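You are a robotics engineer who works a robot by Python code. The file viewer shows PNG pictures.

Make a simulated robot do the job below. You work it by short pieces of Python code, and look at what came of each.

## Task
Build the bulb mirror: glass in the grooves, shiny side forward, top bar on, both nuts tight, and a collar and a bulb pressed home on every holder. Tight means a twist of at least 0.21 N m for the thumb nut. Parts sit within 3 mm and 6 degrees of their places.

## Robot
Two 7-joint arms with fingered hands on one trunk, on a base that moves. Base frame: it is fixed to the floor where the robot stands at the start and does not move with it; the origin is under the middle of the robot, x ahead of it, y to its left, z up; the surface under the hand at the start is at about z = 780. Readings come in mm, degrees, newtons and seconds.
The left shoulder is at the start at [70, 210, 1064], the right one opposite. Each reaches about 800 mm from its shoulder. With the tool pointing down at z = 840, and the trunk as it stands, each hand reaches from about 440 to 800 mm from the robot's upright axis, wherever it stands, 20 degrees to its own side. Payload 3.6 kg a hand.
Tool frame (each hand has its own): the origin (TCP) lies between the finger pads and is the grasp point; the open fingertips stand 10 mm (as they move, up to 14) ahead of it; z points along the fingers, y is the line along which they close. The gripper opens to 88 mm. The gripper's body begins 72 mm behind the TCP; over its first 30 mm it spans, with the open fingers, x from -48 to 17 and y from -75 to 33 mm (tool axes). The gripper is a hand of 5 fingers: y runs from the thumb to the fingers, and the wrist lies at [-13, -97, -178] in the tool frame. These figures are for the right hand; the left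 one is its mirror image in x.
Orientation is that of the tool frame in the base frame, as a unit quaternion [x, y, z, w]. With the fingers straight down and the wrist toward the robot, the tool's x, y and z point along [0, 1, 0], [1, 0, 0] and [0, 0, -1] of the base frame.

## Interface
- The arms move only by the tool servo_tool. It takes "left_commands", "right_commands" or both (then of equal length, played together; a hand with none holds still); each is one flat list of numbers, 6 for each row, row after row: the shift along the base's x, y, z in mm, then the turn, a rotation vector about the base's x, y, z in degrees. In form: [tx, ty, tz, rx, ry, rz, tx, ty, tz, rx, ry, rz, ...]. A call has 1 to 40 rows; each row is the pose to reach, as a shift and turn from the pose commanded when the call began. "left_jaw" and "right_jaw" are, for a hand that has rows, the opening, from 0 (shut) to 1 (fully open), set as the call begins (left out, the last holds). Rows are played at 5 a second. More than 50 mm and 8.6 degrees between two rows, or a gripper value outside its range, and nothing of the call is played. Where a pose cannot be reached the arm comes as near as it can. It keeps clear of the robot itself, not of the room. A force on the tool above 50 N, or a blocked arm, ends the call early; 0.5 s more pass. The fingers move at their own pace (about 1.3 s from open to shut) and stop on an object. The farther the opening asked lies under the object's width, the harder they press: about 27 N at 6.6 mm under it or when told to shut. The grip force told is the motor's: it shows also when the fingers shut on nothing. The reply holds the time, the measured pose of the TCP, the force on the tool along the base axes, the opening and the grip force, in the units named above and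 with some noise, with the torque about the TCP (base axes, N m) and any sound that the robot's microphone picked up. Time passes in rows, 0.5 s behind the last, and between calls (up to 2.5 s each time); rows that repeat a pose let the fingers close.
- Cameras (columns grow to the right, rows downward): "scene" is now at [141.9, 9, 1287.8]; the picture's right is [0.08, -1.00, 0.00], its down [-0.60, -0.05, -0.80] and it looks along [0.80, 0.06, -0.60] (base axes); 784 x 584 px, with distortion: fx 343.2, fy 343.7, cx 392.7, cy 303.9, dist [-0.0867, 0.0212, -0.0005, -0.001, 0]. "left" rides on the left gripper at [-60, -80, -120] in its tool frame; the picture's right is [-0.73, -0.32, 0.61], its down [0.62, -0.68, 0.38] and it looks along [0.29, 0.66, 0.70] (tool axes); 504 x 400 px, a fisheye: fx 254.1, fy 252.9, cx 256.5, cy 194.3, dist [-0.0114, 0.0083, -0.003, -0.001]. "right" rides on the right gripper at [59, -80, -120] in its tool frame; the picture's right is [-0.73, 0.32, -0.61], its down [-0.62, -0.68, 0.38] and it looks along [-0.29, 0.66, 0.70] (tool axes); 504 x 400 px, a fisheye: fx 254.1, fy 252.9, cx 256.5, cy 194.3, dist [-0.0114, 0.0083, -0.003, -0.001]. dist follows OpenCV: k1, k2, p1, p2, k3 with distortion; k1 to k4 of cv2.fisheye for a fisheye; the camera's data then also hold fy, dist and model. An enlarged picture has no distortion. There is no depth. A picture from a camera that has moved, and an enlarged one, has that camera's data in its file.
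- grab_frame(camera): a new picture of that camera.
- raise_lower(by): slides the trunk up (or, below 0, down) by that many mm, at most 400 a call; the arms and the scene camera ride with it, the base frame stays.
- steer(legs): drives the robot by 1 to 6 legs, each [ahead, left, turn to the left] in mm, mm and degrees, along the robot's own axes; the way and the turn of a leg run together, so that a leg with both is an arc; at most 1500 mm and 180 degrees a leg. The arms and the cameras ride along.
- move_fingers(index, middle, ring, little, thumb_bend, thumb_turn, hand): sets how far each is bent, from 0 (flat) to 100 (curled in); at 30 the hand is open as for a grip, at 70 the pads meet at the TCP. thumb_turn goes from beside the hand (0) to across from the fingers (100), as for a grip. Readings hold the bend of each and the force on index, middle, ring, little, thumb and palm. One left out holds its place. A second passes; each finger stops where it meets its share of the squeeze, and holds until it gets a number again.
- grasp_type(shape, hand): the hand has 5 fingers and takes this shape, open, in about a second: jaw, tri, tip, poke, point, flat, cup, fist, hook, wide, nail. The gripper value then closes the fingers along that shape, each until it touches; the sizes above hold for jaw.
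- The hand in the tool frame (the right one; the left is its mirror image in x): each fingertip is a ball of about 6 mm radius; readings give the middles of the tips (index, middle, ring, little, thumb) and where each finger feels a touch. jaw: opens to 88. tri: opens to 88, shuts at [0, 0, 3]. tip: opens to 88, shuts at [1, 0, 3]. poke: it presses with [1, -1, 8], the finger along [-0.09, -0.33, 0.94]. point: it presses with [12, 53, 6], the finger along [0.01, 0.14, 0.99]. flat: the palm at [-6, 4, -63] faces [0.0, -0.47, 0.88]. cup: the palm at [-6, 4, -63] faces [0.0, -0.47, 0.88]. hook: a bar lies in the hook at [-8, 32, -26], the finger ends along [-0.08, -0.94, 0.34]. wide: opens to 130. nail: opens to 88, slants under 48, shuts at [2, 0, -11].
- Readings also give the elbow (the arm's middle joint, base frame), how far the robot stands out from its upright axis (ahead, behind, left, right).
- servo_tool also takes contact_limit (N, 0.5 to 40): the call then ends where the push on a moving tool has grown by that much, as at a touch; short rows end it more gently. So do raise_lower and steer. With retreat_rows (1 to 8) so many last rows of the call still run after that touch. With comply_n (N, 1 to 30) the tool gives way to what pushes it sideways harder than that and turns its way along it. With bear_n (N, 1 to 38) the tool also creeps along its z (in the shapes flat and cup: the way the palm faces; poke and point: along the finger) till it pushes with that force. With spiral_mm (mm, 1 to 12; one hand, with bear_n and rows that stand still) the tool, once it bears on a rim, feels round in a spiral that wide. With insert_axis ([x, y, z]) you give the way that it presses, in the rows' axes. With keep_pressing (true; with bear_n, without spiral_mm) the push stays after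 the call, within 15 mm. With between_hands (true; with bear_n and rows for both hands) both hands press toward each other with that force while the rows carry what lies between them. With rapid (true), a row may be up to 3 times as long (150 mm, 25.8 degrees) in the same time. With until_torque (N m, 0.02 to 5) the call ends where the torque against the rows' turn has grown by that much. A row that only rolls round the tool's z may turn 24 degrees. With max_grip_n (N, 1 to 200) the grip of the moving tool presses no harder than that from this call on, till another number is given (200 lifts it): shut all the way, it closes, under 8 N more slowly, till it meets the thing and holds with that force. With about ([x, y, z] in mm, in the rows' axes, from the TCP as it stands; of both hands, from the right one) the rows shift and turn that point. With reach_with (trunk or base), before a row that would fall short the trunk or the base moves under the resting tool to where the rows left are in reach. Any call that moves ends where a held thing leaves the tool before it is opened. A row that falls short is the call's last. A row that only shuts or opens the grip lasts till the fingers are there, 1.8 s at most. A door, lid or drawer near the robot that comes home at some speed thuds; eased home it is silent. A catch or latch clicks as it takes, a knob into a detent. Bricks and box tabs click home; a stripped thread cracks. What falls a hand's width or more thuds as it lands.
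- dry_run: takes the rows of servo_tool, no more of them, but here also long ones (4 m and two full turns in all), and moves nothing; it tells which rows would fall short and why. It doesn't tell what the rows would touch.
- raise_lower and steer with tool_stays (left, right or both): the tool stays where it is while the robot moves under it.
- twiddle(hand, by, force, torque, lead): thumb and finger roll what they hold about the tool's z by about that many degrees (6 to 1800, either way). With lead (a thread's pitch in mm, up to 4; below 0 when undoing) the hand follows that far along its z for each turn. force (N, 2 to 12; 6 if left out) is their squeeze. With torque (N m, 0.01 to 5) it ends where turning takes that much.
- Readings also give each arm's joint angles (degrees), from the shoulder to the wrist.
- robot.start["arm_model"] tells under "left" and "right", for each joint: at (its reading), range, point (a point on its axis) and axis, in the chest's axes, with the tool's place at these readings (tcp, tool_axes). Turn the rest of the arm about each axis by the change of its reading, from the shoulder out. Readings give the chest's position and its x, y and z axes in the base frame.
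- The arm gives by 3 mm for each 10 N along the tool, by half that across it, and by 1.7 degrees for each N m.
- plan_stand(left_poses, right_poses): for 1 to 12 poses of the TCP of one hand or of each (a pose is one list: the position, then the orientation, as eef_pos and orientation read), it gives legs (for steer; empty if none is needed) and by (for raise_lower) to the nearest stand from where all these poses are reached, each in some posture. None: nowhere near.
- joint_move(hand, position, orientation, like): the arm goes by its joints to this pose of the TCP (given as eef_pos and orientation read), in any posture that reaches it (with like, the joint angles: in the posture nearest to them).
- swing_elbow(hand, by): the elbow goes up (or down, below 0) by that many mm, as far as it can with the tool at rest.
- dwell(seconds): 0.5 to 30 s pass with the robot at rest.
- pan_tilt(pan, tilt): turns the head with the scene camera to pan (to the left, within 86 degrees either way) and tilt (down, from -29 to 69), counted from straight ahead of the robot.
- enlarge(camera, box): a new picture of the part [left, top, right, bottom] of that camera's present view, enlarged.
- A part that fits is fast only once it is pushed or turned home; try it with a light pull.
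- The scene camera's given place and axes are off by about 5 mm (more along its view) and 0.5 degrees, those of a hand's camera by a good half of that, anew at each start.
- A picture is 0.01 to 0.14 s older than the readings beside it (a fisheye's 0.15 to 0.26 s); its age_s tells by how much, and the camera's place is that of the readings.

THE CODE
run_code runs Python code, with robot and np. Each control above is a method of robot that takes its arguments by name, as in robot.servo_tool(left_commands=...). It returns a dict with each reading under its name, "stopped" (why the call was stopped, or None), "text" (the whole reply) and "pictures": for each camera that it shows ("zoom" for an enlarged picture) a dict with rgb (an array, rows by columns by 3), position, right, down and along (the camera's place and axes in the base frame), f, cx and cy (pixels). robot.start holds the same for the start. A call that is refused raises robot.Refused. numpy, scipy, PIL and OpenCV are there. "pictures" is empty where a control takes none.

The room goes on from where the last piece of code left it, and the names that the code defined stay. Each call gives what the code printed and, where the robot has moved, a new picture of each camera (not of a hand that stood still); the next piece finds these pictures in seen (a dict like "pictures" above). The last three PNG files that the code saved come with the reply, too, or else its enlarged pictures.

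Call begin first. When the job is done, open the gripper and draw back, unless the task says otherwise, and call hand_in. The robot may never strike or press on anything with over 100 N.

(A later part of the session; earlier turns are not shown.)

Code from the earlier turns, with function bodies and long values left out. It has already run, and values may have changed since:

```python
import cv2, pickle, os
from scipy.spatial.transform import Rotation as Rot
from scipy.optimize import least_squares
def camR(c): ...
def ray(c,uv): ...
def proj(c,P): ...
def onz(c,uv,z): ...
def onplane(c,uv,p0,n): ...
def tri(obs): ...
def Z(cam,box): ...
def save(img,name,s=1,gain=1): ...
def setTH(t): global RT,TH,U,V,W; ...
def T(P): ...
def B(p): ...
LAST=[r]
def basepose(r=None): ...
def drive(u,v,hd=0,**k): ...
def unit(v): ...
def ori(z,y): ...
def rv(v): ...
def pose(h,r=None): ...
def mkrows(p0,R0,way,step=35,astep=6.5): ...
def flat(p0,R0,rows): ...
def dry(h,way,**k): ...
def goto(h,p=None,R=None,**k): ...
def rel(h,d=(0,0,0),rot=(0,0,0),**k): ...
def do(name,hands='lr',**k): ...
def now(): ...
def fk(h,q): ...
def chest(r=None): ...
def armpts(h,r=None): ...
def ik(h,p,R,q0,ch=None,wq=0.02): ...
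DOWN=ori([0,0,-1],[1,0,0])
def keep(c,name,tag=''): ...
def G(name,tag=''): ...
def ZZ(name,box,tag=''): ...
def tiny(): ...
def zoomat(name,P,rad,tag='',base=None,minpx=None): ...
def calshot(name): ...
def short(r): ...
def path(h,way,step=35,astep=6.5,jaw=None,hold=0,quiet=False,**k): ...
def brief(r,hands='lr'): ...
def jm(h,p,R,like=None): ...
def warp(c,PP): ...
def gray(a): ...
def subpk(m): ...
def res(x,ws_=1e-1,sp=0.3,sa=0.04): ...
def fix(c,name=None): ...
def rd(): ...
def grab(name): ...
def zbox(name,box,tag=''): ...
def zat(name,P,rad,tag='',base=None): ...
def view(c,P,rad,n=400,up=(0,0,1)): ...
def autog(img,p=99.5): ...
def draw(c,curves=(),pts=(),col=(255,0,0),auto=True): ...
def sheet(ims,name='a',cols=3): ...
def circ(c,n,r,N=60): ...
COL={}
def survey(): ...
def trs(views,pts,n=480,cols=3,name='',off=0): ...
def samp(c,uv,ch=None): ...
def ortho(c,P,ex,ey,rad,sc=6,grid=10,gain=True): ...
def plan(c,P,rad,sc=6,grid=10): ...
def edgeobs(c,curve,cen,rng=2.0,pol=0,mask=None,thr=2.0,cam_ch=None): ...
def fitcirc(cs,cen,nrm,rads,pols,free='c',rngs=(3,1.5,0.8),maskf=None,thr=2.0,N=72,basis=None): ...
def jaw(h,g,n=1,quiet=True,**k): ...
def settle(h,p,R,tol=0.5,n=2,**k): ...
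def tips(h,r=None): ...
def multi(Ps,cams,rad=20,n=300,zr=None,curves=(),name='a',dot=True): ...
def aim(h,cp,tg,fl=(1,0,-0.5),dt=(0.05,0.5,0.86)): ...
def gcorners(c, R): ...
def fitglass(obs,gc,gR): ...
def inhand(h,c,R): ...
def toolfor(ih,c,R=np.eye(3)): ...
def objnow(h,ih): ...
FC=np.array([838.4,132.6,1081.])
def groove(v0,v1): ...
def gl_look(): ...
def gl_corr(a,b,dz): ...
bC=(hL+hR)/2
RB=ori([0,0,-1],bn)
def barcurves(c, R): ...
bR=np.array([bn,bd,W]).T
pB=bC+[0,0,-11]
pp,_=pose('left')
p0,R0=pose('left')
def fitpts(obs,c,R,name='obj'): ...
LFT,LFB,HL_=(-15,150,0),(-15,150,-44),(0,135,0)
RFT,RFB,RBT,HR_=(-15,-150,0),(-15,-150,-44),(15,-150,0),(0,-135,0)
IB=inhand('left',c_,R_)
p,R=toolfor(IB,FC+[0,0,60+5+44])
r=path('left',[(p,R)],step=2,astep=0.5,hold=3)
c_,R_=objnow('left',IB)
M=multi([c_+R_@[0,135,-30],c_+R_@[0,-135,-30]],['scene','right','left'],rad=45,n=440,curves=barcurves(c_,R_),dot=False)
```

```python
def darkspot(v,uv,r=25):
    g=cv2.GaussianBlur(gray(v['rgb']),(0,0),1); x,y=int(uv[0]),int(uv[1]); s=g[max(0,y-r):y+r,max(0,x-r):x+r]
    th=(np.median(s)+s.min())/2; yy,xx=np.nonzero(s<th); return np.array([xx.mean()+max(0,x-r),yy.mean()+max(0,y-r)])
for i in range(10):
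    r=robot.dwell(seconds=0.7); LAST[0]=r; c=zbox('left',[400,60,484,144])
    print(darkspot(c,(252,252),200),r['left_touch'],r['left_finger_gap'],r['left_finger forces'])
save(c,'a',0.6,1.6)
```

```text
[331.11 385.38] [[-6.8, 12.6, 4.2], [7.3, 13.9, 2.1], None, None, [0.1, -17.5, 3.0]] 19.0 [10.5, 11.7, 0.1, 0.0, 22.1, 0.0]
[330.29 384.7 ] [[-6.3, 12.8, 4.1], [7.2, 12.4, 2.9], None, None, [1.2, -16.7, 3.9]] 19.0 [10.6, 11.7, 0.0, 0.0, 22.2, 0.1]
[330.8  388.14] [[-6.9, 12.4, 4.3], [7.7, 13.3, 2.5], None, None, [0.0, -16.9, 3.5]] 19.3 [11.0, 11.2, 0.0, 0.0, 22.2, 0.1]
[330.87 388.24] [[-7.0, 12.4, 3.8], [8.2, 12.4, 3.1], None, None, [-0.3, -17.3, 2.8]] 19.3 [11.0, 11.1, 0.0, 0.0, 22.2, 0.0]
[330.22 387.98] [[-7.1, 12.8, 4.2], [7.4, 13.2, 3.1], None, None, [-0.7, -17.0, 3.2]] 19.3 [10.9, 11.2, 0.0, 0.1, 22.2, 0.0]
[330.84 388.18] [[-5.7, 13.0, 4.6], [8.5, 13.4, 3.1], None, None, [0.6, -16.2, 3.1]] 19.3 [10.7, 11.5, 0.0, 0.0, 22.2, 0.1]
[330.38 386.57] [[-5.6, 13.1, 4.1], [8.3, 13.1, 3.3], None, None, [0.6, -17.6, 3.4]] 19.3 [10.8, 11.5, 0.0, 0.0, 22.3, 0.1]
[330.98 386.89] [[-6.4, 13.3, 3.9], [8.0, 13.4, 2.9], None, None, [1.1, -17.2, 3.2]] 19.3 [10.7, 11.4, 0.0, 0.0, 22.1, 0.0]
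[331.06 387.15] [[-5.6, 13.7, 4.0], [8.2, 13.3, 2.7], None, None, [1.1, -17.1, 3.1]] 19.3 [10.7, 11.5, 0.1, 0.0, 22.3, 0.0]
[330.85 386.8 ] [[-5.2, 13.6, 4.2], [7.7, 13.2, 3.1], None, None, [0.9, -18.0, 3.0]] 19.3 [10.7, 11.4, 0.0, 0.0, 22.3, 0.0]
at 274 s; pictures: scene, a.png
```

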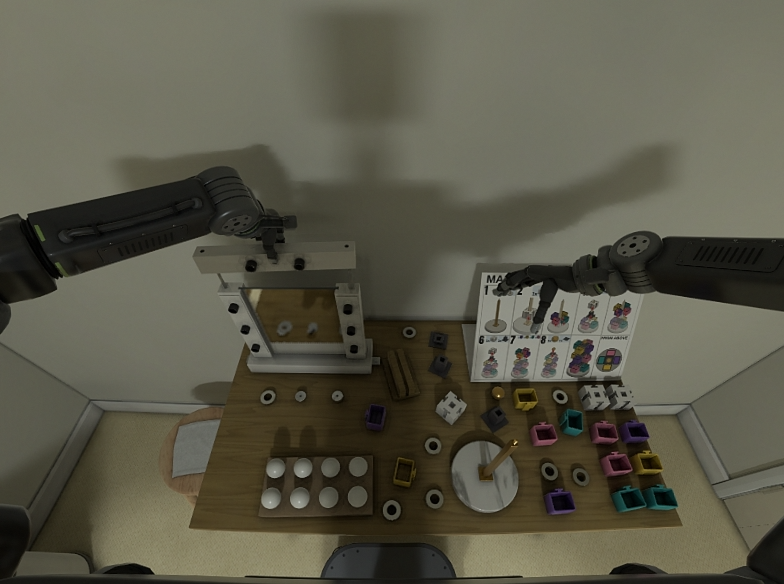

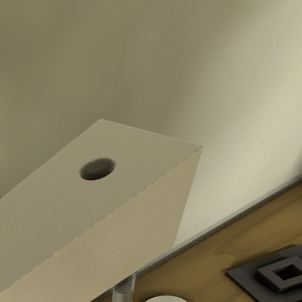

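```python
def holes(guess,show=False):
    out=[];ims=[]; bs={c:grab(c) for c in ['scene','right','left']}
    for P,cams in zip(guess,[['scene','right'],['scene','right','left']]):
        ob=[]
        for cam in cams:
            v=view(zat(cam,P,30,base=bs[cam]),P,16,200); g=cv2.GaussianBlur(gray(v['rgb']),(0,0),1.5)
            bg=cv2.morphologyEx(g,cv2.MORPH_CLOSE,cv2.getStructuringElement(cv2.MORPH_ELLIPSE,(65,65))); d=(bg-g)/(bg+10)
            n,lab,st,ce=cv2.connectedComponentsWithStats((d>0.5*d.max()).astype(np.uint8))
            ok=[i for i in range(1,n) if 30<st[i,2]<62 and st[i,3]<60]
            im=autog(v['rgb']).copy()
            if ok:
                i=min(ok,key=lambda i:np.linalg.norm(ce[i]-100)); q=st[i,:2]+(st[i,2:4]-1)/2; ob.append((v,q)); cv2.circle(im,tuple(int(x) for x in q),2,(0,255,0),-1)
            ims.append(im)
        if len(ob)>1: Pn,e=tri(ob)
        else: Pn,e=onz(ob[0][0],ob[0][1],P[2]),np.array([9.])
        out.append(Pn); print('  hole',Pn,e,end='')
    print()
    if show: sheet(ims,'a',5)
    return out
H=[np.array([828.,268,1189]),np.array([847.,-2,1189])]
for i in range(5):
    LAST[0]=robot.dwell(seconds=0.7); H=holes(H,True)
```

```text
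hole [ 828.29  268.99 1192.72] [0.65 0.65]  hole [ 849.26   -0.24 1186.13] [0.82 0.6  0.23]
  hole [ 828.34  269.09 1192.76] [0.62 0.62]  hole [ 849.19   -0.21 1186.16] [0.76 0.54 0.22]
  hole [ 828.24  269.11 1192.77] [0.67 0.67]  hole [ 849.15   -0.19 1186.21] [0.81 0.57 0.25]
  hole [ 828.27  269.1  1192.75] [0.63 0.63]  hole [ 849.15   -0.18 1186.16] [0.77 0.54 0.23]
  hole [ 828.32  269.2  1192.7 ] [0.62 0.62]  hole [ 849.19   -0.2  1186.19] [0.77 0.62 0.16]
at 278 s; pictures: scene, a.png
```

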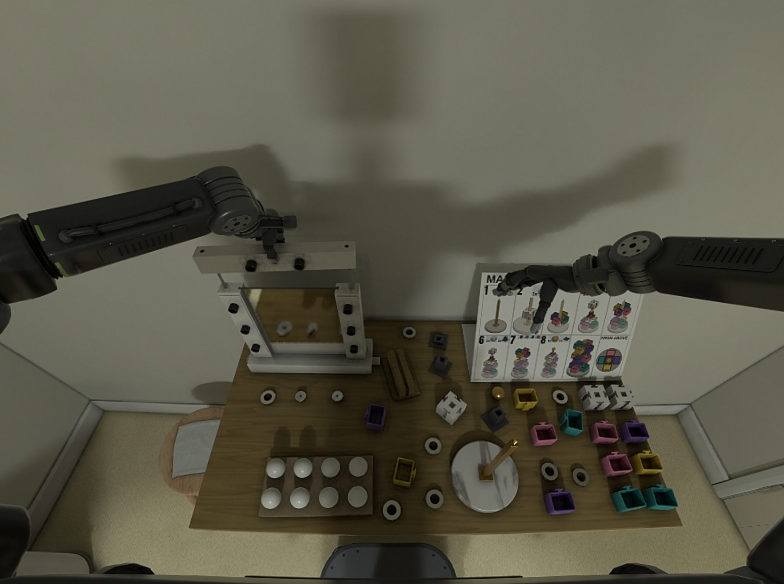

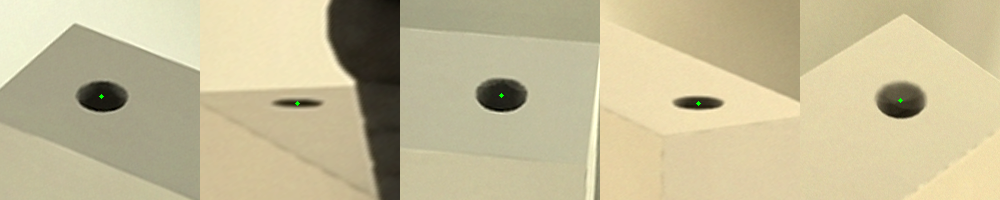

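```python
STL=np.array([838.6,267.7,0]);STR=np.array([838.15,-2.5,0])
def barservo(H,zl,zr):
    tl,tr=STL+[0,0,zl],STR+[0,0,zr]; a=unit(H[0]-H[1]); b=unit(tl-tr)
    dR=Rot.from_rotvec(np.cross(a,b)).as_matrix(); m=(H[0]+H[1])/2; p,R=pose('left')
    pn=(tl+tr)/2+dR@(p-m)
    r=path('left',[(pn,dR@R)],step=1,astep=0.3,hold=2,quiet=True); LAST[0]=robot.dwell(seconds=1.5)
    return holes([tl,tr],True)
H=barservo(H,1192,1190)
for i in range(3):
    err=max(np.linalg.norm((H[0]-STL)[:2]),np.linalg.norm((H[1]-STR)[:2]))
    if err<0.9: break
    H=barservo(H,1191,1189)
brief(LAST[0],'l');
```

```text
hole [ 838.98  267.88 1192.  ] [9.]  hole [ 838.97   -2.6  1189.43] [0.96 0.32 0.65]
t=283.0 stop=None
 l T=[ 839.8  130.  1181.3] z=[0.001 -0.004 -1.000] y=[1.000 0.011 0.001] F=[ 0.5  0.  -2.5] M=[-0.03  0.02  0.01] gap=19.3 grip=22.1 ff=[10.8, 11.5, 0.0, 0.0, 22.2, 0.0] q=[93, 47, -101, 94, 60, -58, 59]
 {'left_mean force': [0.16, -0.11, -2.11], 'left_touch': [[-6.3, 12.4, 4.4], [8.1, 12.8, 3.0], None, None, [1.0, -17.8, 2.9]], 'right_mean force': [0.09, -0.12, -0.1]}
at 283 s; pictures: scene, left, a.png
```

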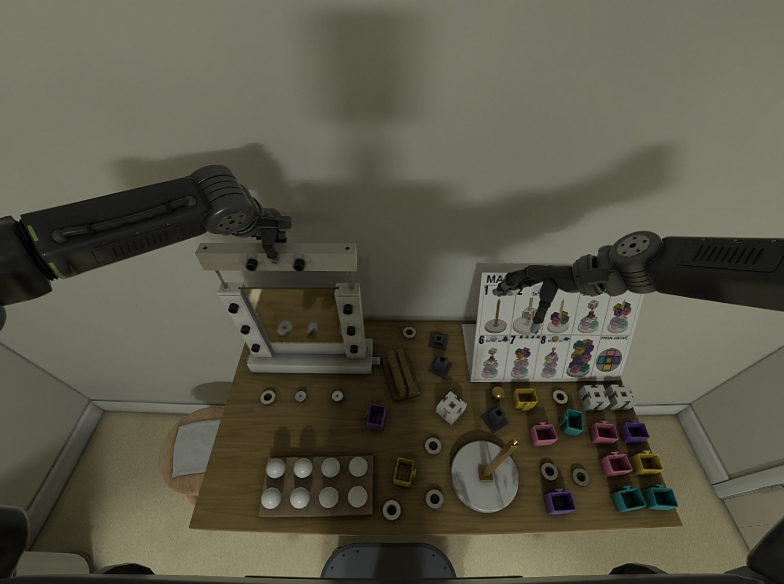

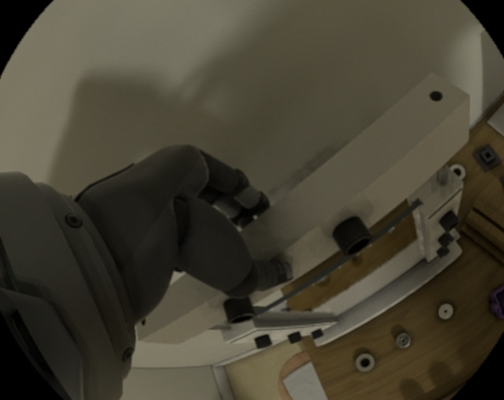

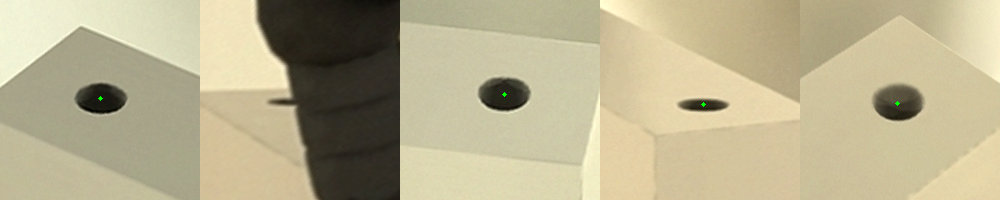

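```python
r=rel('left',(-0.3,0,-20),step=1,hold=2,contact_limit=3)
p,R=pose('left'); dz=p[2]-1181.3
H=holes([H[0]+[0,0,dz],H[1]+[0,0,dz]])
M=multi([H[0]-[0,0,30],H[1]-[0,0,30]],['scene','right'],rad=45,n=330,dot=False)
```

```text
t=286.0 stop=stopped in row 12 (left hand): the force on the tool changed by as much as was asked; the commanded pose now lies on the row's line, as far along as the tool got
 l T=[ 840.6  129.8 1173.2] z=[0.001 -0.004 -1.000] y=[1.000 0.011 0.001] F=[ 0.4  0.4 -2.3] M=[ 0.05 -0.07  0.07] gap=19.0 grip=22.2 ff=[12.6, 11.3, 0.1, 0.0, 23.4, 0.1] q=[92, 46, -101, 94, 58, -57, 60]
 {'left_touch': [[-9.0, 11.6, 3.5], [8.1, 13.1, 2.1], None, None, [1.3, -17.6, 3.1]], 'stopped in row 12 (left hand)': "the force on the tool changed by as much as was asked; the commanded pose now lies on the row's line, as far along as the tool got"}
  hole [ 845.14  268.8  1183.9 ] [9.]  hole [ 836.5    -4.61 1177.79] [0.48 0.89 0.53]
at 286 s; pictures: scene, left, a.png
```

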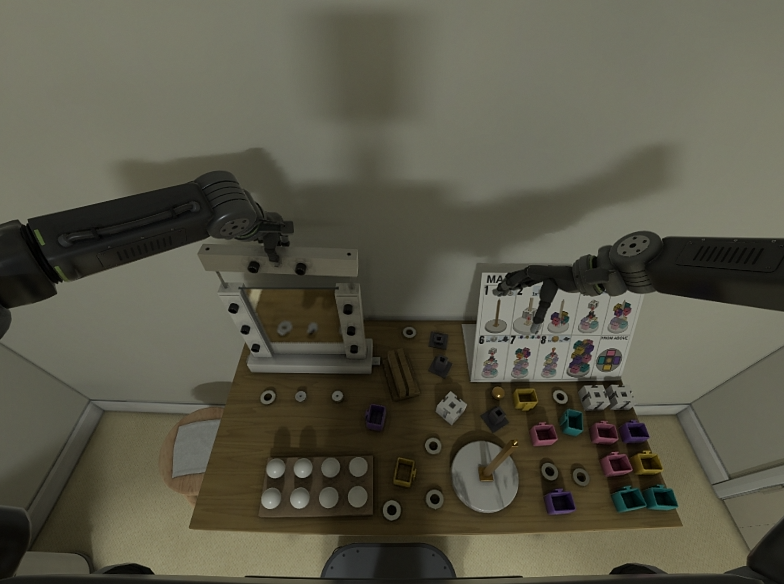

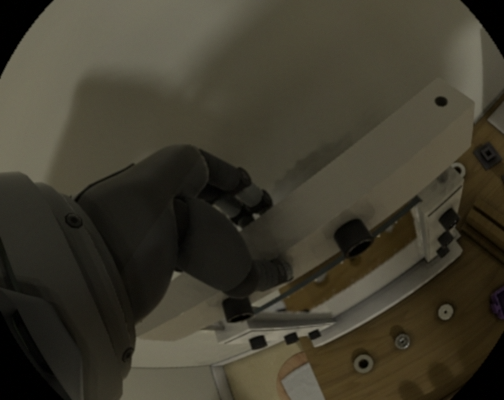

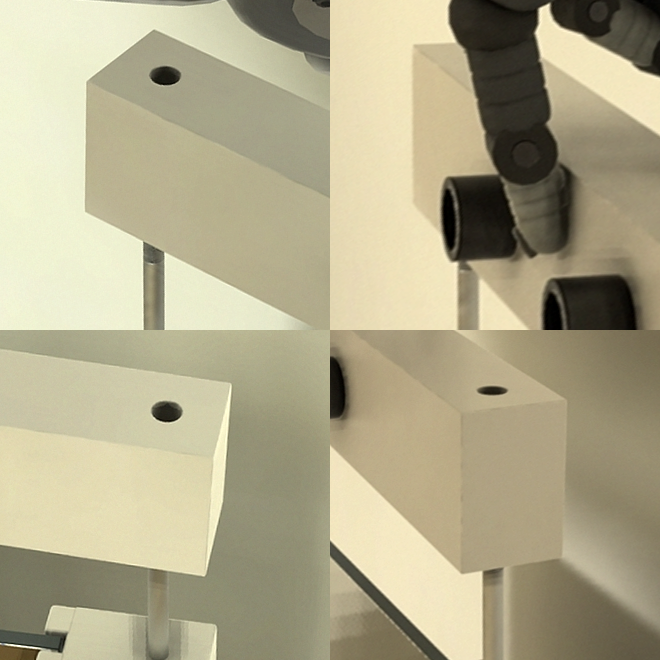

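```python
def about(h,c,rot,d=(0,0,0),**k):
    p,R=pose(h); dR=rv(rot); return path(h,[(np.array(c)+dR@(p-c)+d,dR@R)],**k)
r=about('left',STR+[0,0,1137],(0.15,0,1.2),(0,0.7,0),step=0.5,astep=0.15,hold=2)
LAST[0]=robot.dwell(seconds=1.5)
H=holes([STL+[0,0,1185],H[1]],True)
```

```text
t=288.2 stop=None
 l T=[ 838.   130.9 1172.6] z=[0.004 -0.005 -1.000] y=[1.000 0.026 0.003] F=[-0.2  1.4 -2.7] M=[ 0.01 -0.   -0.03] gap=19.0 grip=22.5 ff=[12.2, 11.0, 0.0, 0.1, 23.1, 0.1] q=[92, 47, -101, 94, 58, -58, 61]
 {'left_mean force': [0.19, 1.98, -1.82], 'left_touch': [[-9.8, 12.8, 3.5], [7.1, 11.9, 3.8], None, None, [-0.2, -17.7, 2.9]], 'right_mean force': [-0.02, -0.3, 0.01]}
  hole [ 835.03  260.98 1195.13] [7.56 7.56]  hole [ 834.9    -3.13 1183.76] [0.37 0.65 0.29]
at 290 s; pictures: scene, a.png
```

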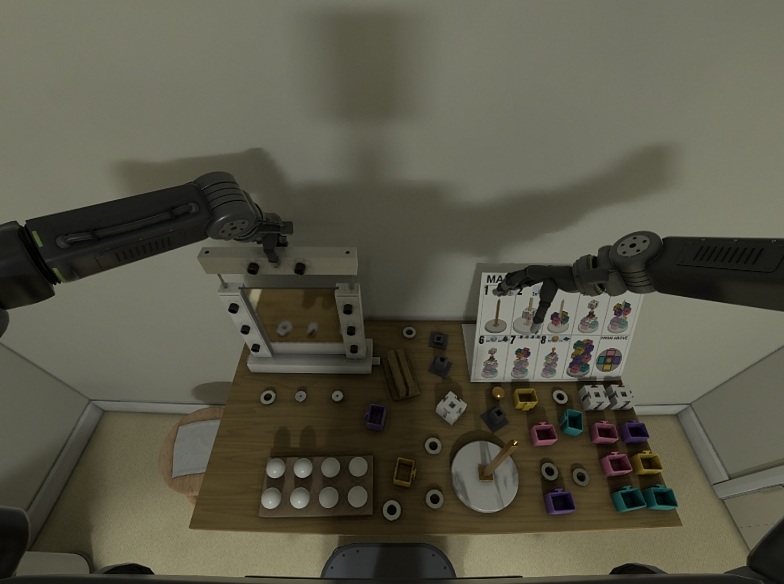

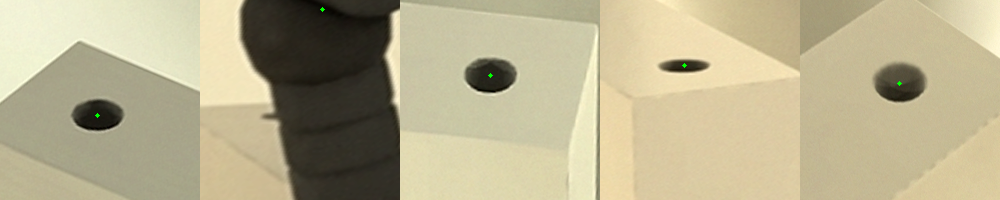

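```python
r=now();brief(r,'l')
M=multi([STL+[0,0,1160],STR+[0,0,1160]],['scene','right','left'],rad=40,n=400,dot=False,curves=[[STL+[0,0,1100],STL+[0,0,1200]],[STR+[0,0,1100],STR+[0,0,1200]]])
```

```text
t=290.2 stop=None
 l T=[ 837.9  130.7 1172.7] z=[0.004 -0.005 -1.000] y=[1.000 0.026 0.003] F=[ 0.6  0.5 -1. ] M=[ 0.   -0.05 -0.06] gap=18.9 grip=21.9 ff=[12.3, 11.2, 0.0, 0.0, 22.6, 0.1] q=[92, 47, -101, 94, 58, -58, 61]
 {'left_mean force': [0.67, 1.24, -0.86], 'left_touch': [[-8.4, 12.3, 2.7], [6.9, 13.7, 3.0], None, None, [0.0, -17.7, 2.7]], 'right_mean force': [0.08, -0.24, -0.32]}
at 290 s; pictures: scene, a.png
```

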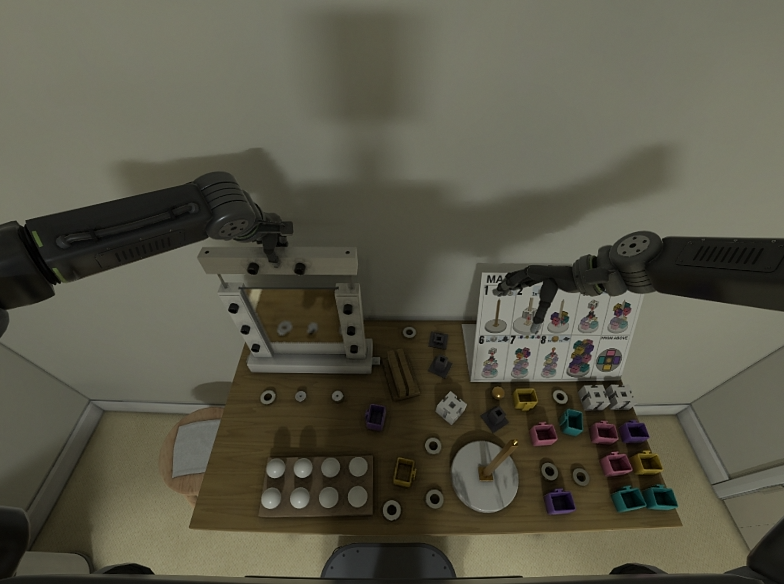

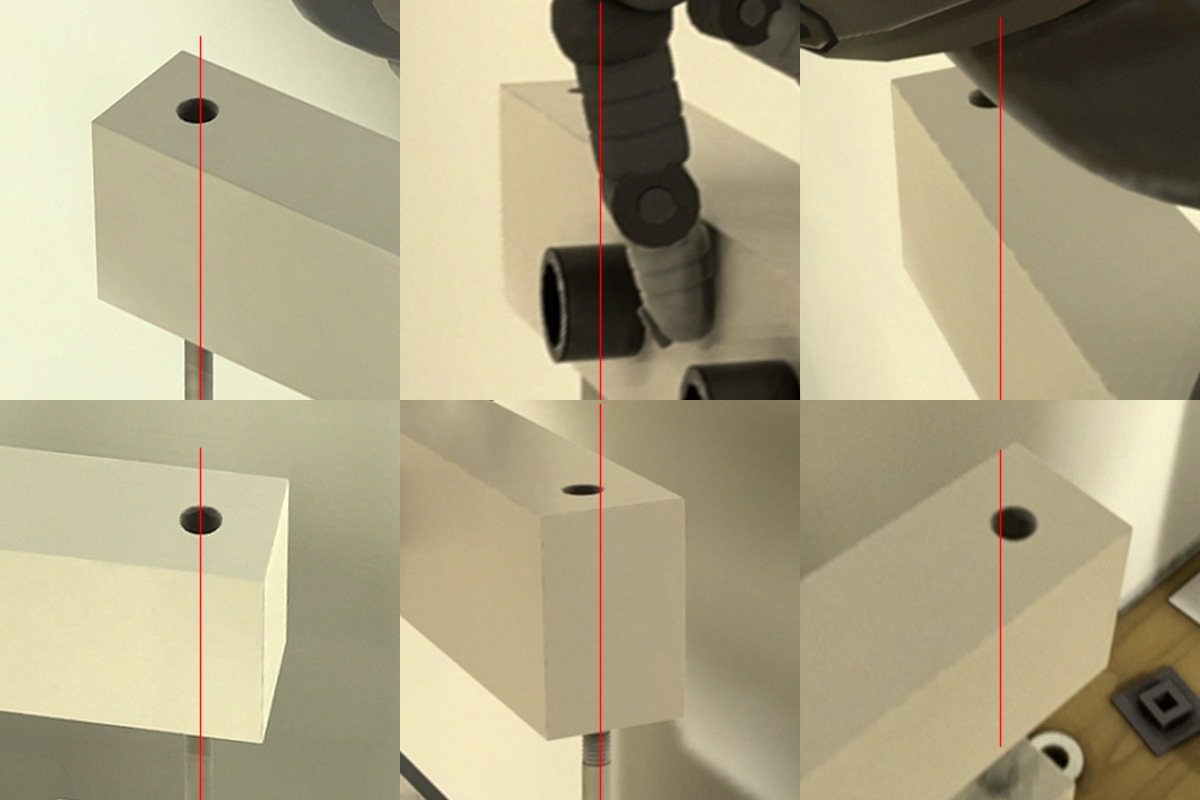

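```python
p0,R0=pose('left')
r=path('left',[(p0+[1.6,0.5,0],R0),(p0+[1.6,0.5,0],R0),(p0+[1.6,0.5,-20],R0)],step=0.8,hold=2,contact_limit=4)
M=multi([STL+[0,0,1150],STR+[0,0,1150]],['scene','right'],rad=40,n=300,dot=False,curves=[[STL+[0,0,1100],STL+[0,0,1200]],[STR+[0,0,1100],STR+[0,0,1200]]])
```

```text
t=296.6 stop=None
 l T=[ 839.3  130.9 1153.2] z=[0.002 -0.003 -1.000] y=[1.000 0.026 0.002] F=[ 1.5 -0.2 -0.9] M=[ 0.03 -0.04 -0.09] gap=19.3 grip=21.8 ff=[12.8, 10.8, 0.0, 0.0, 22.1, 0.1] q=[89, 46, -101, 93, 56, -56, 62]
 {'left_mean force': [1.49, -0.04, -1.21], 'left_touch': [[-7.5, 11.5, 2.7], [6.5, 13.3, 3.0], None, None, [-0.1, -17.2, 3.4]], 'right_mean force': [0.25, 0.06, -0.31]}
at 297 s; pictures: scene, left, a.png
```

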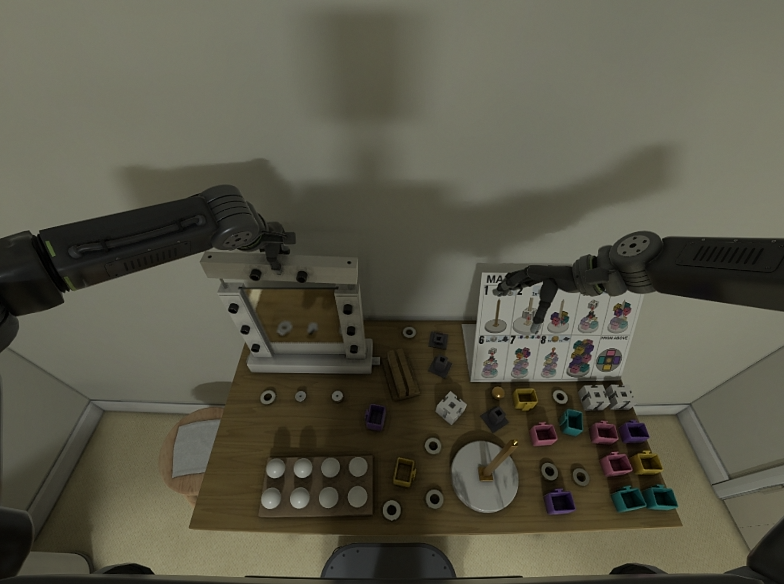

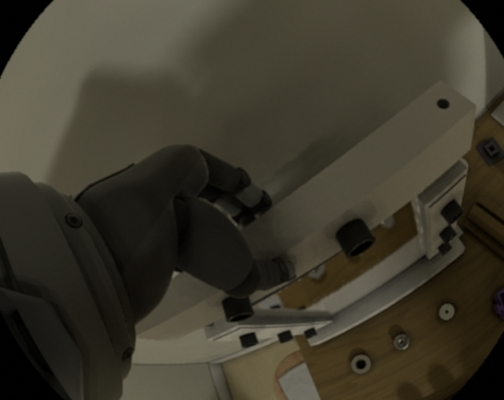

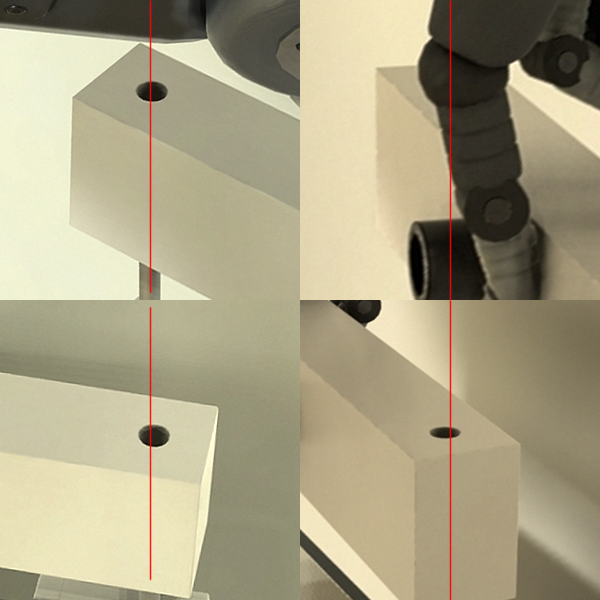

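```python
p0,R0=pose('left'); R1=rv([0,0,-0.6])@R0
r=path('left',[(p0+[0.9,0,-2],R1),(p0+[0.9,0,-45],R1)],step=1.2,hold=2,contact_limit=6)
M=multi([STL+[0,0,1110],STR+[0,0,1110]],['scene','right'],rad=45,n=330,dot=False)
```

```text
t=298.5 stop=stopped in row 7 (left hand): the force on the tool changed by as much as was asked; the commanded pose now lies on the row's line, as far along as the tool got
 l T=[ 839.1  129.9 1150.9] z=[0.002 0.001 -1.000] y=[1.000 0.019 0.002] F=[-0.3 -1.6 -0.7] M=[ 0.03 -0.02 -0.04] gap=19.3 grip=22.0 ff=[12.6, 10.3, 0.1, 0.0, 22.9, 0.1] q=[89, 46, -101, 93, 56, -56, 61]
 {'left_touch': [[-7.2, 12.5, 3.3], [7.3, 12.1, 3.2], None, None, [-0.9, -18.4, 3.8]], 'stopped in row 7 (left hand)': "the force on the tool changed by as much as was asked; the commanded pose now lies on the row's line, as far along as the tool got"}
at 298 s; pictures: scene, a.png
```

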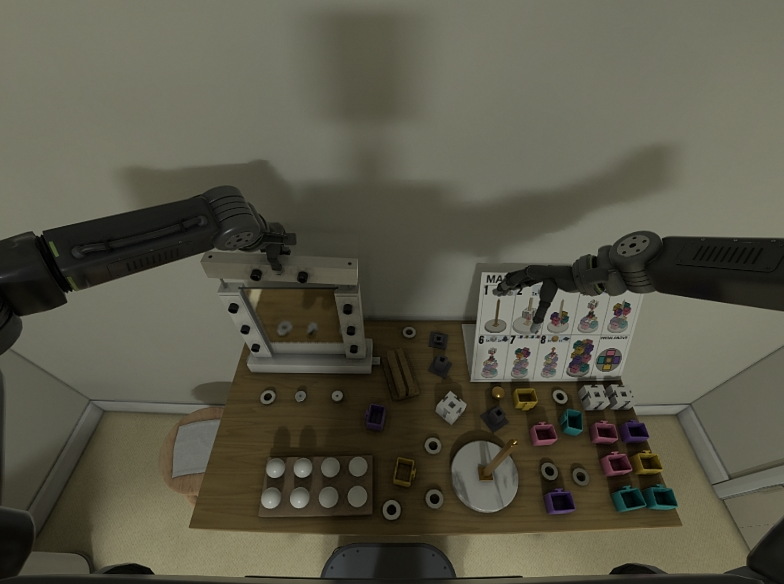

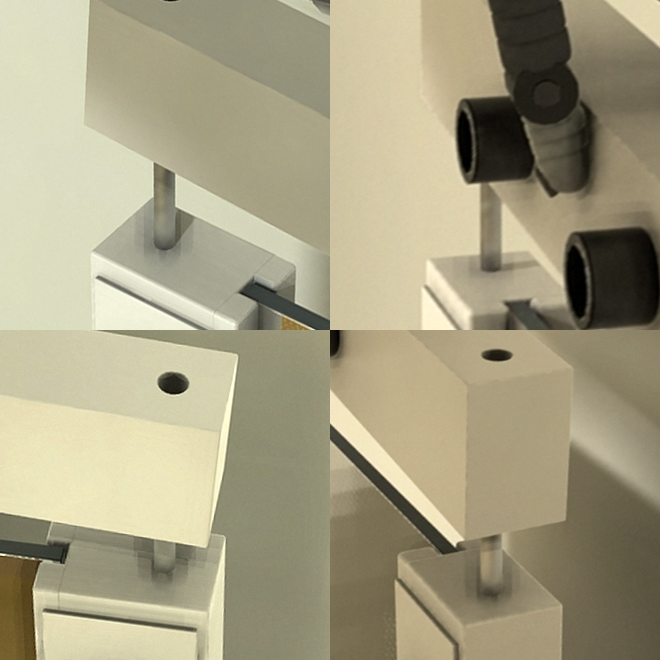

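```python
def zonstud(ST,zg):
    v=view(zat('scene',ST+[0,0,zg],35),ST+[0,0,zg],22,260); q=darkspot(v,(130,130),110); d=ray(v,q)
    P=onplane(v,q,ST,(1,0,0)); return P,v
a,va=zonstud(STL,1168); b,vb=zonstud(STR,1156); print(a,b); sheet([va,vb],'a',2)
r=now();brief(r,'l')
```

```text
[ 838.6   266.73 1185.47] [ 838.15   -4.43 1152.33]
t=299.0 stop=None
 l T=[ 839.   129.9 1151. ] z=[0.002 0.001 -1.000] y=[1.000 0.019 0.002] F=[ 0.6 -2.  -0.5] M=[ 0.   -0.02 -0.04] gap=19.3 grip=21.7 ff=[13.0, 10.6, 0.0, 0.0, 22.5, 0.0] q=[89, 46, -101, 93, 56, -56, 61]
 {'left_mean force': [1.17, -0.7, -0.32], 'left_touch': [[-8.7, 11.1, 2.6], [7.0, 12.6, 3.2], None, None, [-0.6, -18.2, 3.4]], 'right_mean force': [-0.01, -0.06, 0.16]}
at 299 s; pictures: scene, a.png
```

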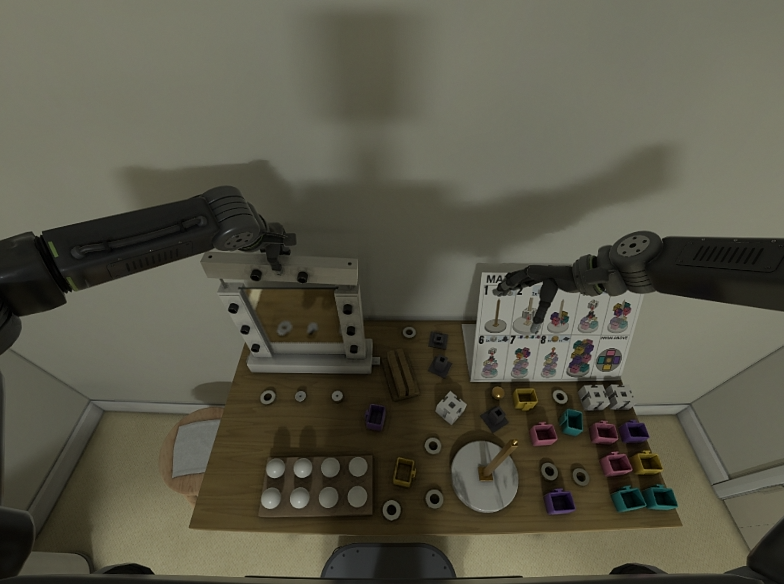

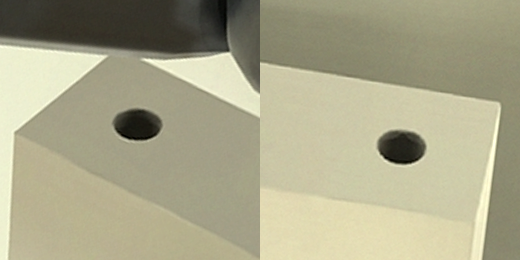

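```python
def zonstud(ST,zg):
    v=view(zat('scene',ST+[0,0,zg],35),ST+[0,0,zg],22,260); g=cv2.GaussianBlur(gray(v['rgb']),(0,0),1.5)
    bg=cv2.morphologyEx(g,cv2.MORPH_CLOSE,cv2.getStructuringElement(cv2.MORPH_ELLIPSE,(65,65))); d=(bg-g)/(bg+10)
    n,lab,st,ce=cv2.connectedComponentsWithStats((d>0.35).astype(np.uint8))
    ok=[i for i in range(1,n) if 35<st[i,2]<60 and 15<st[i,3]<60 and abs(ce[i][0]-130)<25]
    if not ok: return None,v
    i=ok[0]; return onplane(v,st[i,:2]+(st[i,2:4]-1)/2,ST,(1,0,0)),v
def tilt():
    z=pose('left')[0][2]+10; a,va=zonstud(STL,z); b,vb=zonstud(STR,z); print('holes',a,b); sheet([va,vb],'a',2); return a,b
r=rel('left',(1,0,5),(-2.5,0,0),step=1,astep=0.4,hold=2); tilt()
```

```text
t=300.9 stop=None
 l T=[ 840.5  130.9 1155.1] z=[0.005 -0.041 -0.999] y=[1.000 0.016 0.005] F=[ 0.4 -3.  -3.1] M=[ 0.05 -0.01 -0.08] gap=18.7 grip=22.1 ff=[11.5, 9.6, 0.0, 0.0, 21.2, 0.0] q=[89, 47, -100, 93, 57, -54, 60]
 {'left_mean force': [1.75, -3.02, -3.06], 'left_touch': [[-5.3, 12.6, 4.3], [8.2, 13.2, 3.3], None, None, [0.0, -16.3, 3.1]], 'right_mean force': [0.31, -0.01, 0.1]}
holes [ 838.6   267.28 1170.55] [ 838.15   -3.62 1159.62]
at 301 s; pictures: scene, left, a.png
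```

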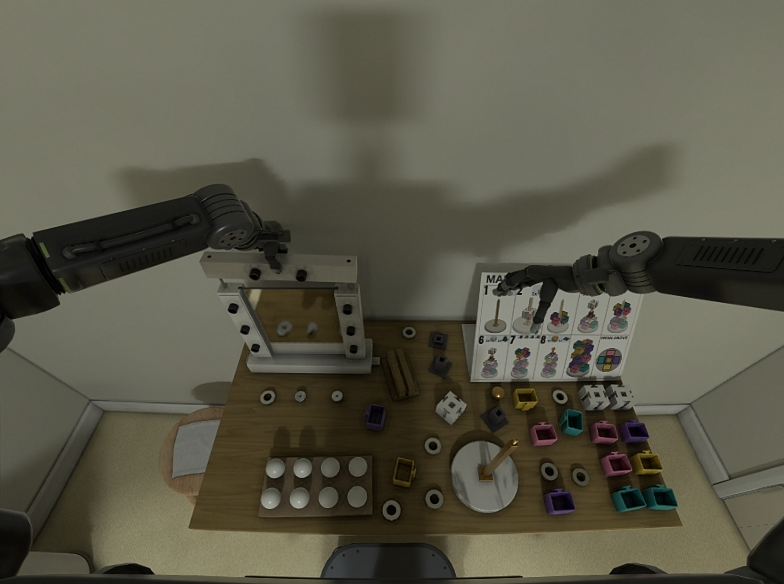

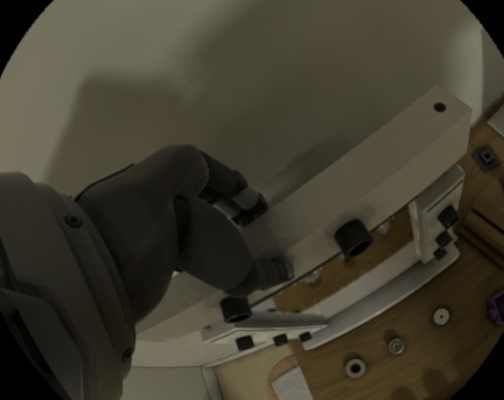

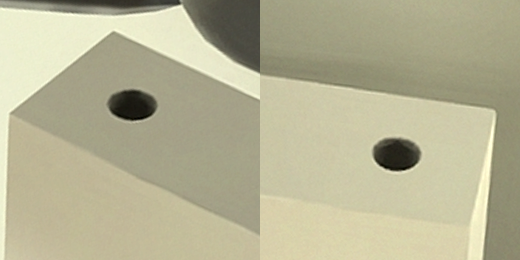

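```python
r=rel('left',(0.8,-1.5,2),(-1.0,0,-1),step=0.6,astep=0.3,hold=3); tilt()
r=rel('left',(0,0,-12),step=1.0,hold=3,contact_limit=6); tilt()
```

```text
t=302.5 stop=None
 l T=[ 841.3  131.4 1156.6] z=[-0.000 -0.064 -0.998] y=[1.000 0.003 -0.000] F=[-1.1  2.  -3.8] M=[0.02 0.06 0.06] gap=18.7 grip=22.7 ff=[11.6, 9.5, 0.0, 0.1, 22.6, 0.1] q=[88, 47, -100, 92, 59, -53, 58]
 {'left_mean force': [-1.68, 1.69, -2.68], 'left_touch': [[-6.7, 12.3, 2.5], [7.1, 11.8, 2.8], None, None, [0.0, -18.2, 2.7]], 'right_mean force': [0.08, 0.16, 0.23]}
holes [ 838.6   265.72 1168.32] [ 838.15   -3.53 1168.36]
t=305.7 stop=None
 l T=[ 843.1  130.6 1146.6] z=[0.002 -0.063 -0.998] y=[1.000 0.003 0.001] F=[-1.   0.3 -2.3] M=[ 0.02 -0.01  0.08] gap=18.8 grip=22.0 ff=[12.0, 9.7, 0.0, 0.0, 22.8, 0.0] q=[87, 47, -100, 92, 58, -52, 59]
 {'left_mean force': [-1.19, -0.22, -1.47], 'left_touch': [[-7.0, 12.3, 2.6], [7.5, 11.8, 2.4], None, None, [0.0, -18.1, 3.8]], 'right_mean force': [-0.14, -0.13, -0.27]}
holes [ 838.6   265.82 1157.77] [ 838.15   -3.53 1157.23]
at 306 s; pictures: scene, left, a.png
```

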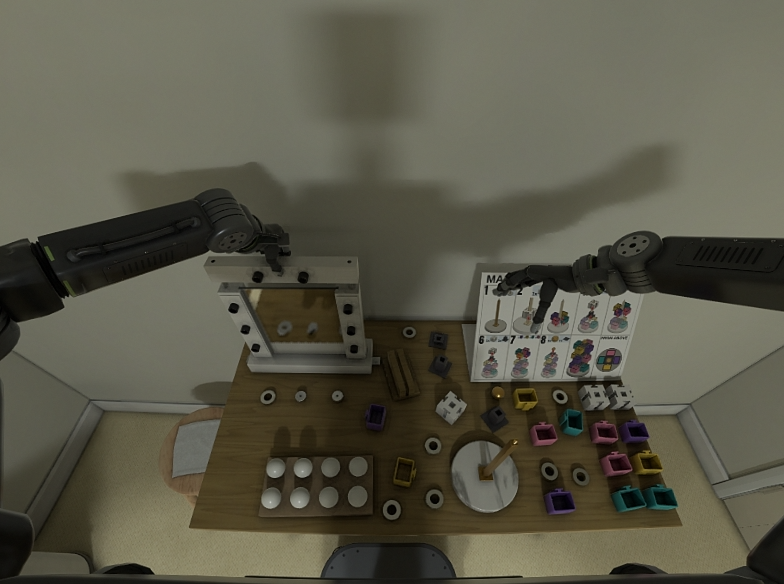

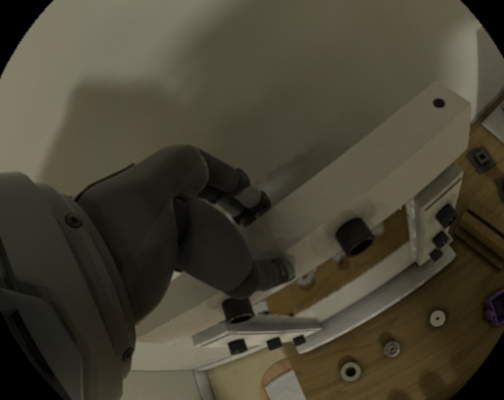

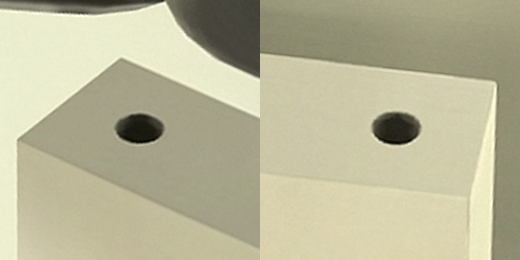

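```python
r=rel('left',(-1,0,-12),(0,0,0.4),step=1.0,hold=3,contact_limit=6); tilt()
if not r['stopped']:
    r=rel('left',(0,0,-26),step=1.0,hold=3,contact_limit=7)
M=multi([STL+[0,0,1105],STR+[0,0,1105]],['scene','right'],rad=45,n=330,dot=False)
```

```text
t=309.1 stop=None
 l T=[ 840.5  131.3 1134.2] z=[0.001 -0.066 -0.998] y=[1.000 0.003 0.001] F=[ 0.1  3.1 -2. ] M=[-0.01 -0.01  0.08] gap=18.3 grip=22.1 ff=[11.7, 11.0, 0.1, 0.1, 22.3, 0.0] q=[86, 47, -100, 91, 57, -51, 60]
 {'left_mean force': [-0.4, 2.5, -1.63], 'left_touch': [[-8.7, 12.5, 4.1], [5.8, 11.4, 2.8], None, None, [-0.3, -18.2, 3.5]], 'right_mean force': [0.1, -0.24, -0.09]}
holes [ 838.6   266.13 1145.04] [ 838.15   -3.19 1143.84]
t=314.4 stop=stopped in row 24 (left hand): the force on the tool changed by as much as was asked; the commanded pose now lies on the row's line, as far along as the tool got
 l T=[ 840.2  131.1 1116.7] z=[0.001 -0.066 -0.998] y=[1.000 0.003 0.001] F=[-1.1  1.2  0.3] M=[-0.02 -0.02 -0.02] gap=19.2 grip=22.4 ff=[11.3, 11.1, 0.0, 0.0, 23.4, 0.0] q=[83, 46, -100, 90, 55, -49, 60]
 {'left_touch': [[-8.3, 12.6, 4.0], [8.1, 12.1, 2.6], None, None, [-0.8, -18.1, 2.8]], 'stopped in row 24 (left hand)': "the force on the tool changed by as much as was asked; the commanded pose now lies on the row's line, as far along as the tool got"}
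at 314 s; pictures: scene, left, a.png
```

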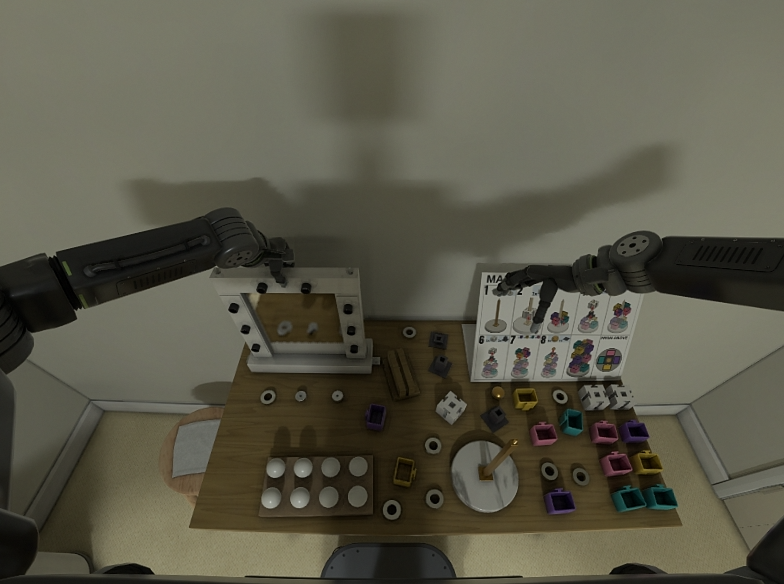

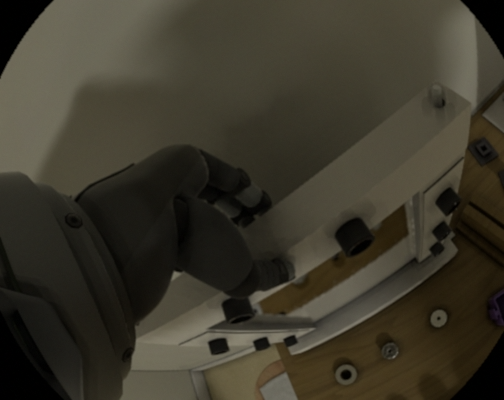

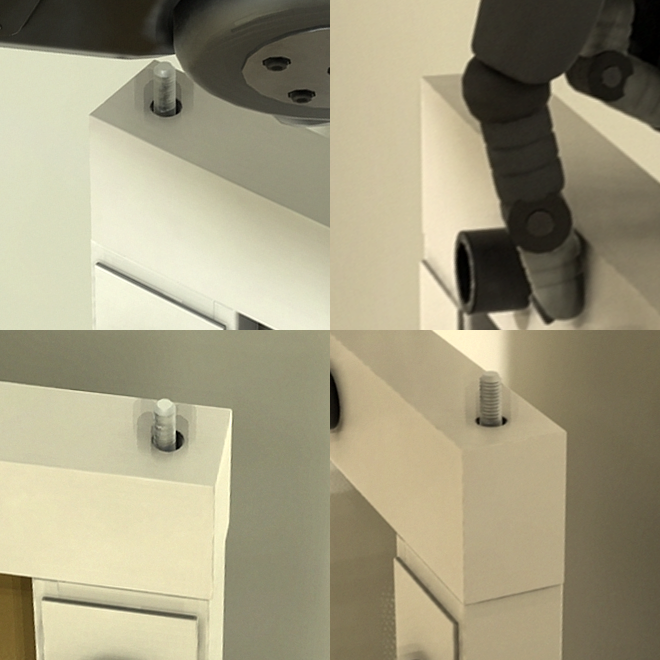

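```python
jaw('left',0.6,3,quiet=False,max_grip_n=200)
p0,R0=pose('left')
r=path('left',[(p0+[0,0,50],R0),((700,100,1170),DOWN)],step=14)
LAST[0]=robot.grasp_type(shape='tip',hand='left')
def vmask(c,cv,j,cen): return None
def lookring(key,rads,cams=('scene',),rng=(3,1.5,.8)):
    cs=[zat(cam,COL[key],45) for cam in cams]; cs=[c for c in cs if c is not None]
    cen,nr,rr,e=fitcirc(cs,COL[key],(0,0,1),rads,[-1,1],'',rngs=rng,basis=[[1,0,0],[0,1,0]]); print(key,cen,'moved',cen-COL[key],e); return cen
n2=lookring('n2',[13.9,3.1]); n1=lookring('n1',[13.9,3.1])
r=path('left',[((700,60,950),DOWN),(COL['n2']+[0,0,22],DOWN)],jaw=0.5,step=25,hold=2)
M=multi([COL['n2']+[0,0,10]],['scene','right','left'],rad=45,n=400,dot=False,curves=[circ(COL['n2'],W,13.9)]+[circ(t,U,1,8) for t in tips('left')[[0,4]]])
```

```text
t=316.6 stop=None
 l T=[ 840.2  130.8 1115.2] z=[0.002 -0.063 -0.998] y=[1.000 0.003 0.001] F=[0.6 0.  0.4] M=[-0.02  0.02 -0.02] gap=54.4 grip=0.0 ff=[0.0, 0.0, 0.0, 0.0, 0.1, 0.0] q=[83, 46, -100, 90, 54, -50, 61]
 {'left_mean force': [-0.13, 0.28, 0.21], 'right_mean force': [-0.12, -0.04, -0.03]}
t=320.1 stop=None
 l T=[ 701.7   98.5 1168.6] z=[0.006 0.002 -1.000] y=[1.000 0.009 0.006] F=[-0.3  0.1  0.7] M=[-0.03 -0.    0.01] gap=54.4 grip=0.2 ff=[0.0, 0.0, 0.0, 0.0, 0.0, 0.1] q=[90, 58, -100, 128, 46, -72, 80]
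n2 [728.03  51.28 794.58] moved [0.01 0.2  0.  ] (0.1, 146, 146)
n1 [726.13 145.45 794.32] moved [-0.24  0.    0.  ] (0.09, 145, 146)
t=324.6 stop=None
 l T=[726.7  51.1 816.9] z=[-0.004 0.005 -1.000] y=[1.000 -0.004 -0.004] F=[-0.2  0.3  0.3] M=[ 0.03  0.01 -0.01] gap=43.4 grip=0.1 ff=[0.0, 0.0, 0.1, 0.0, 0.0, 0.0] q=[49, 24, -107, 67, 7, -40, 100]
 {'left_mean force': [0.44, 0.52, -1.32], 'right_mean force': [-0.04, 0.01, -0.34]}
at 325 s; pictures: scene, left, a.png
```

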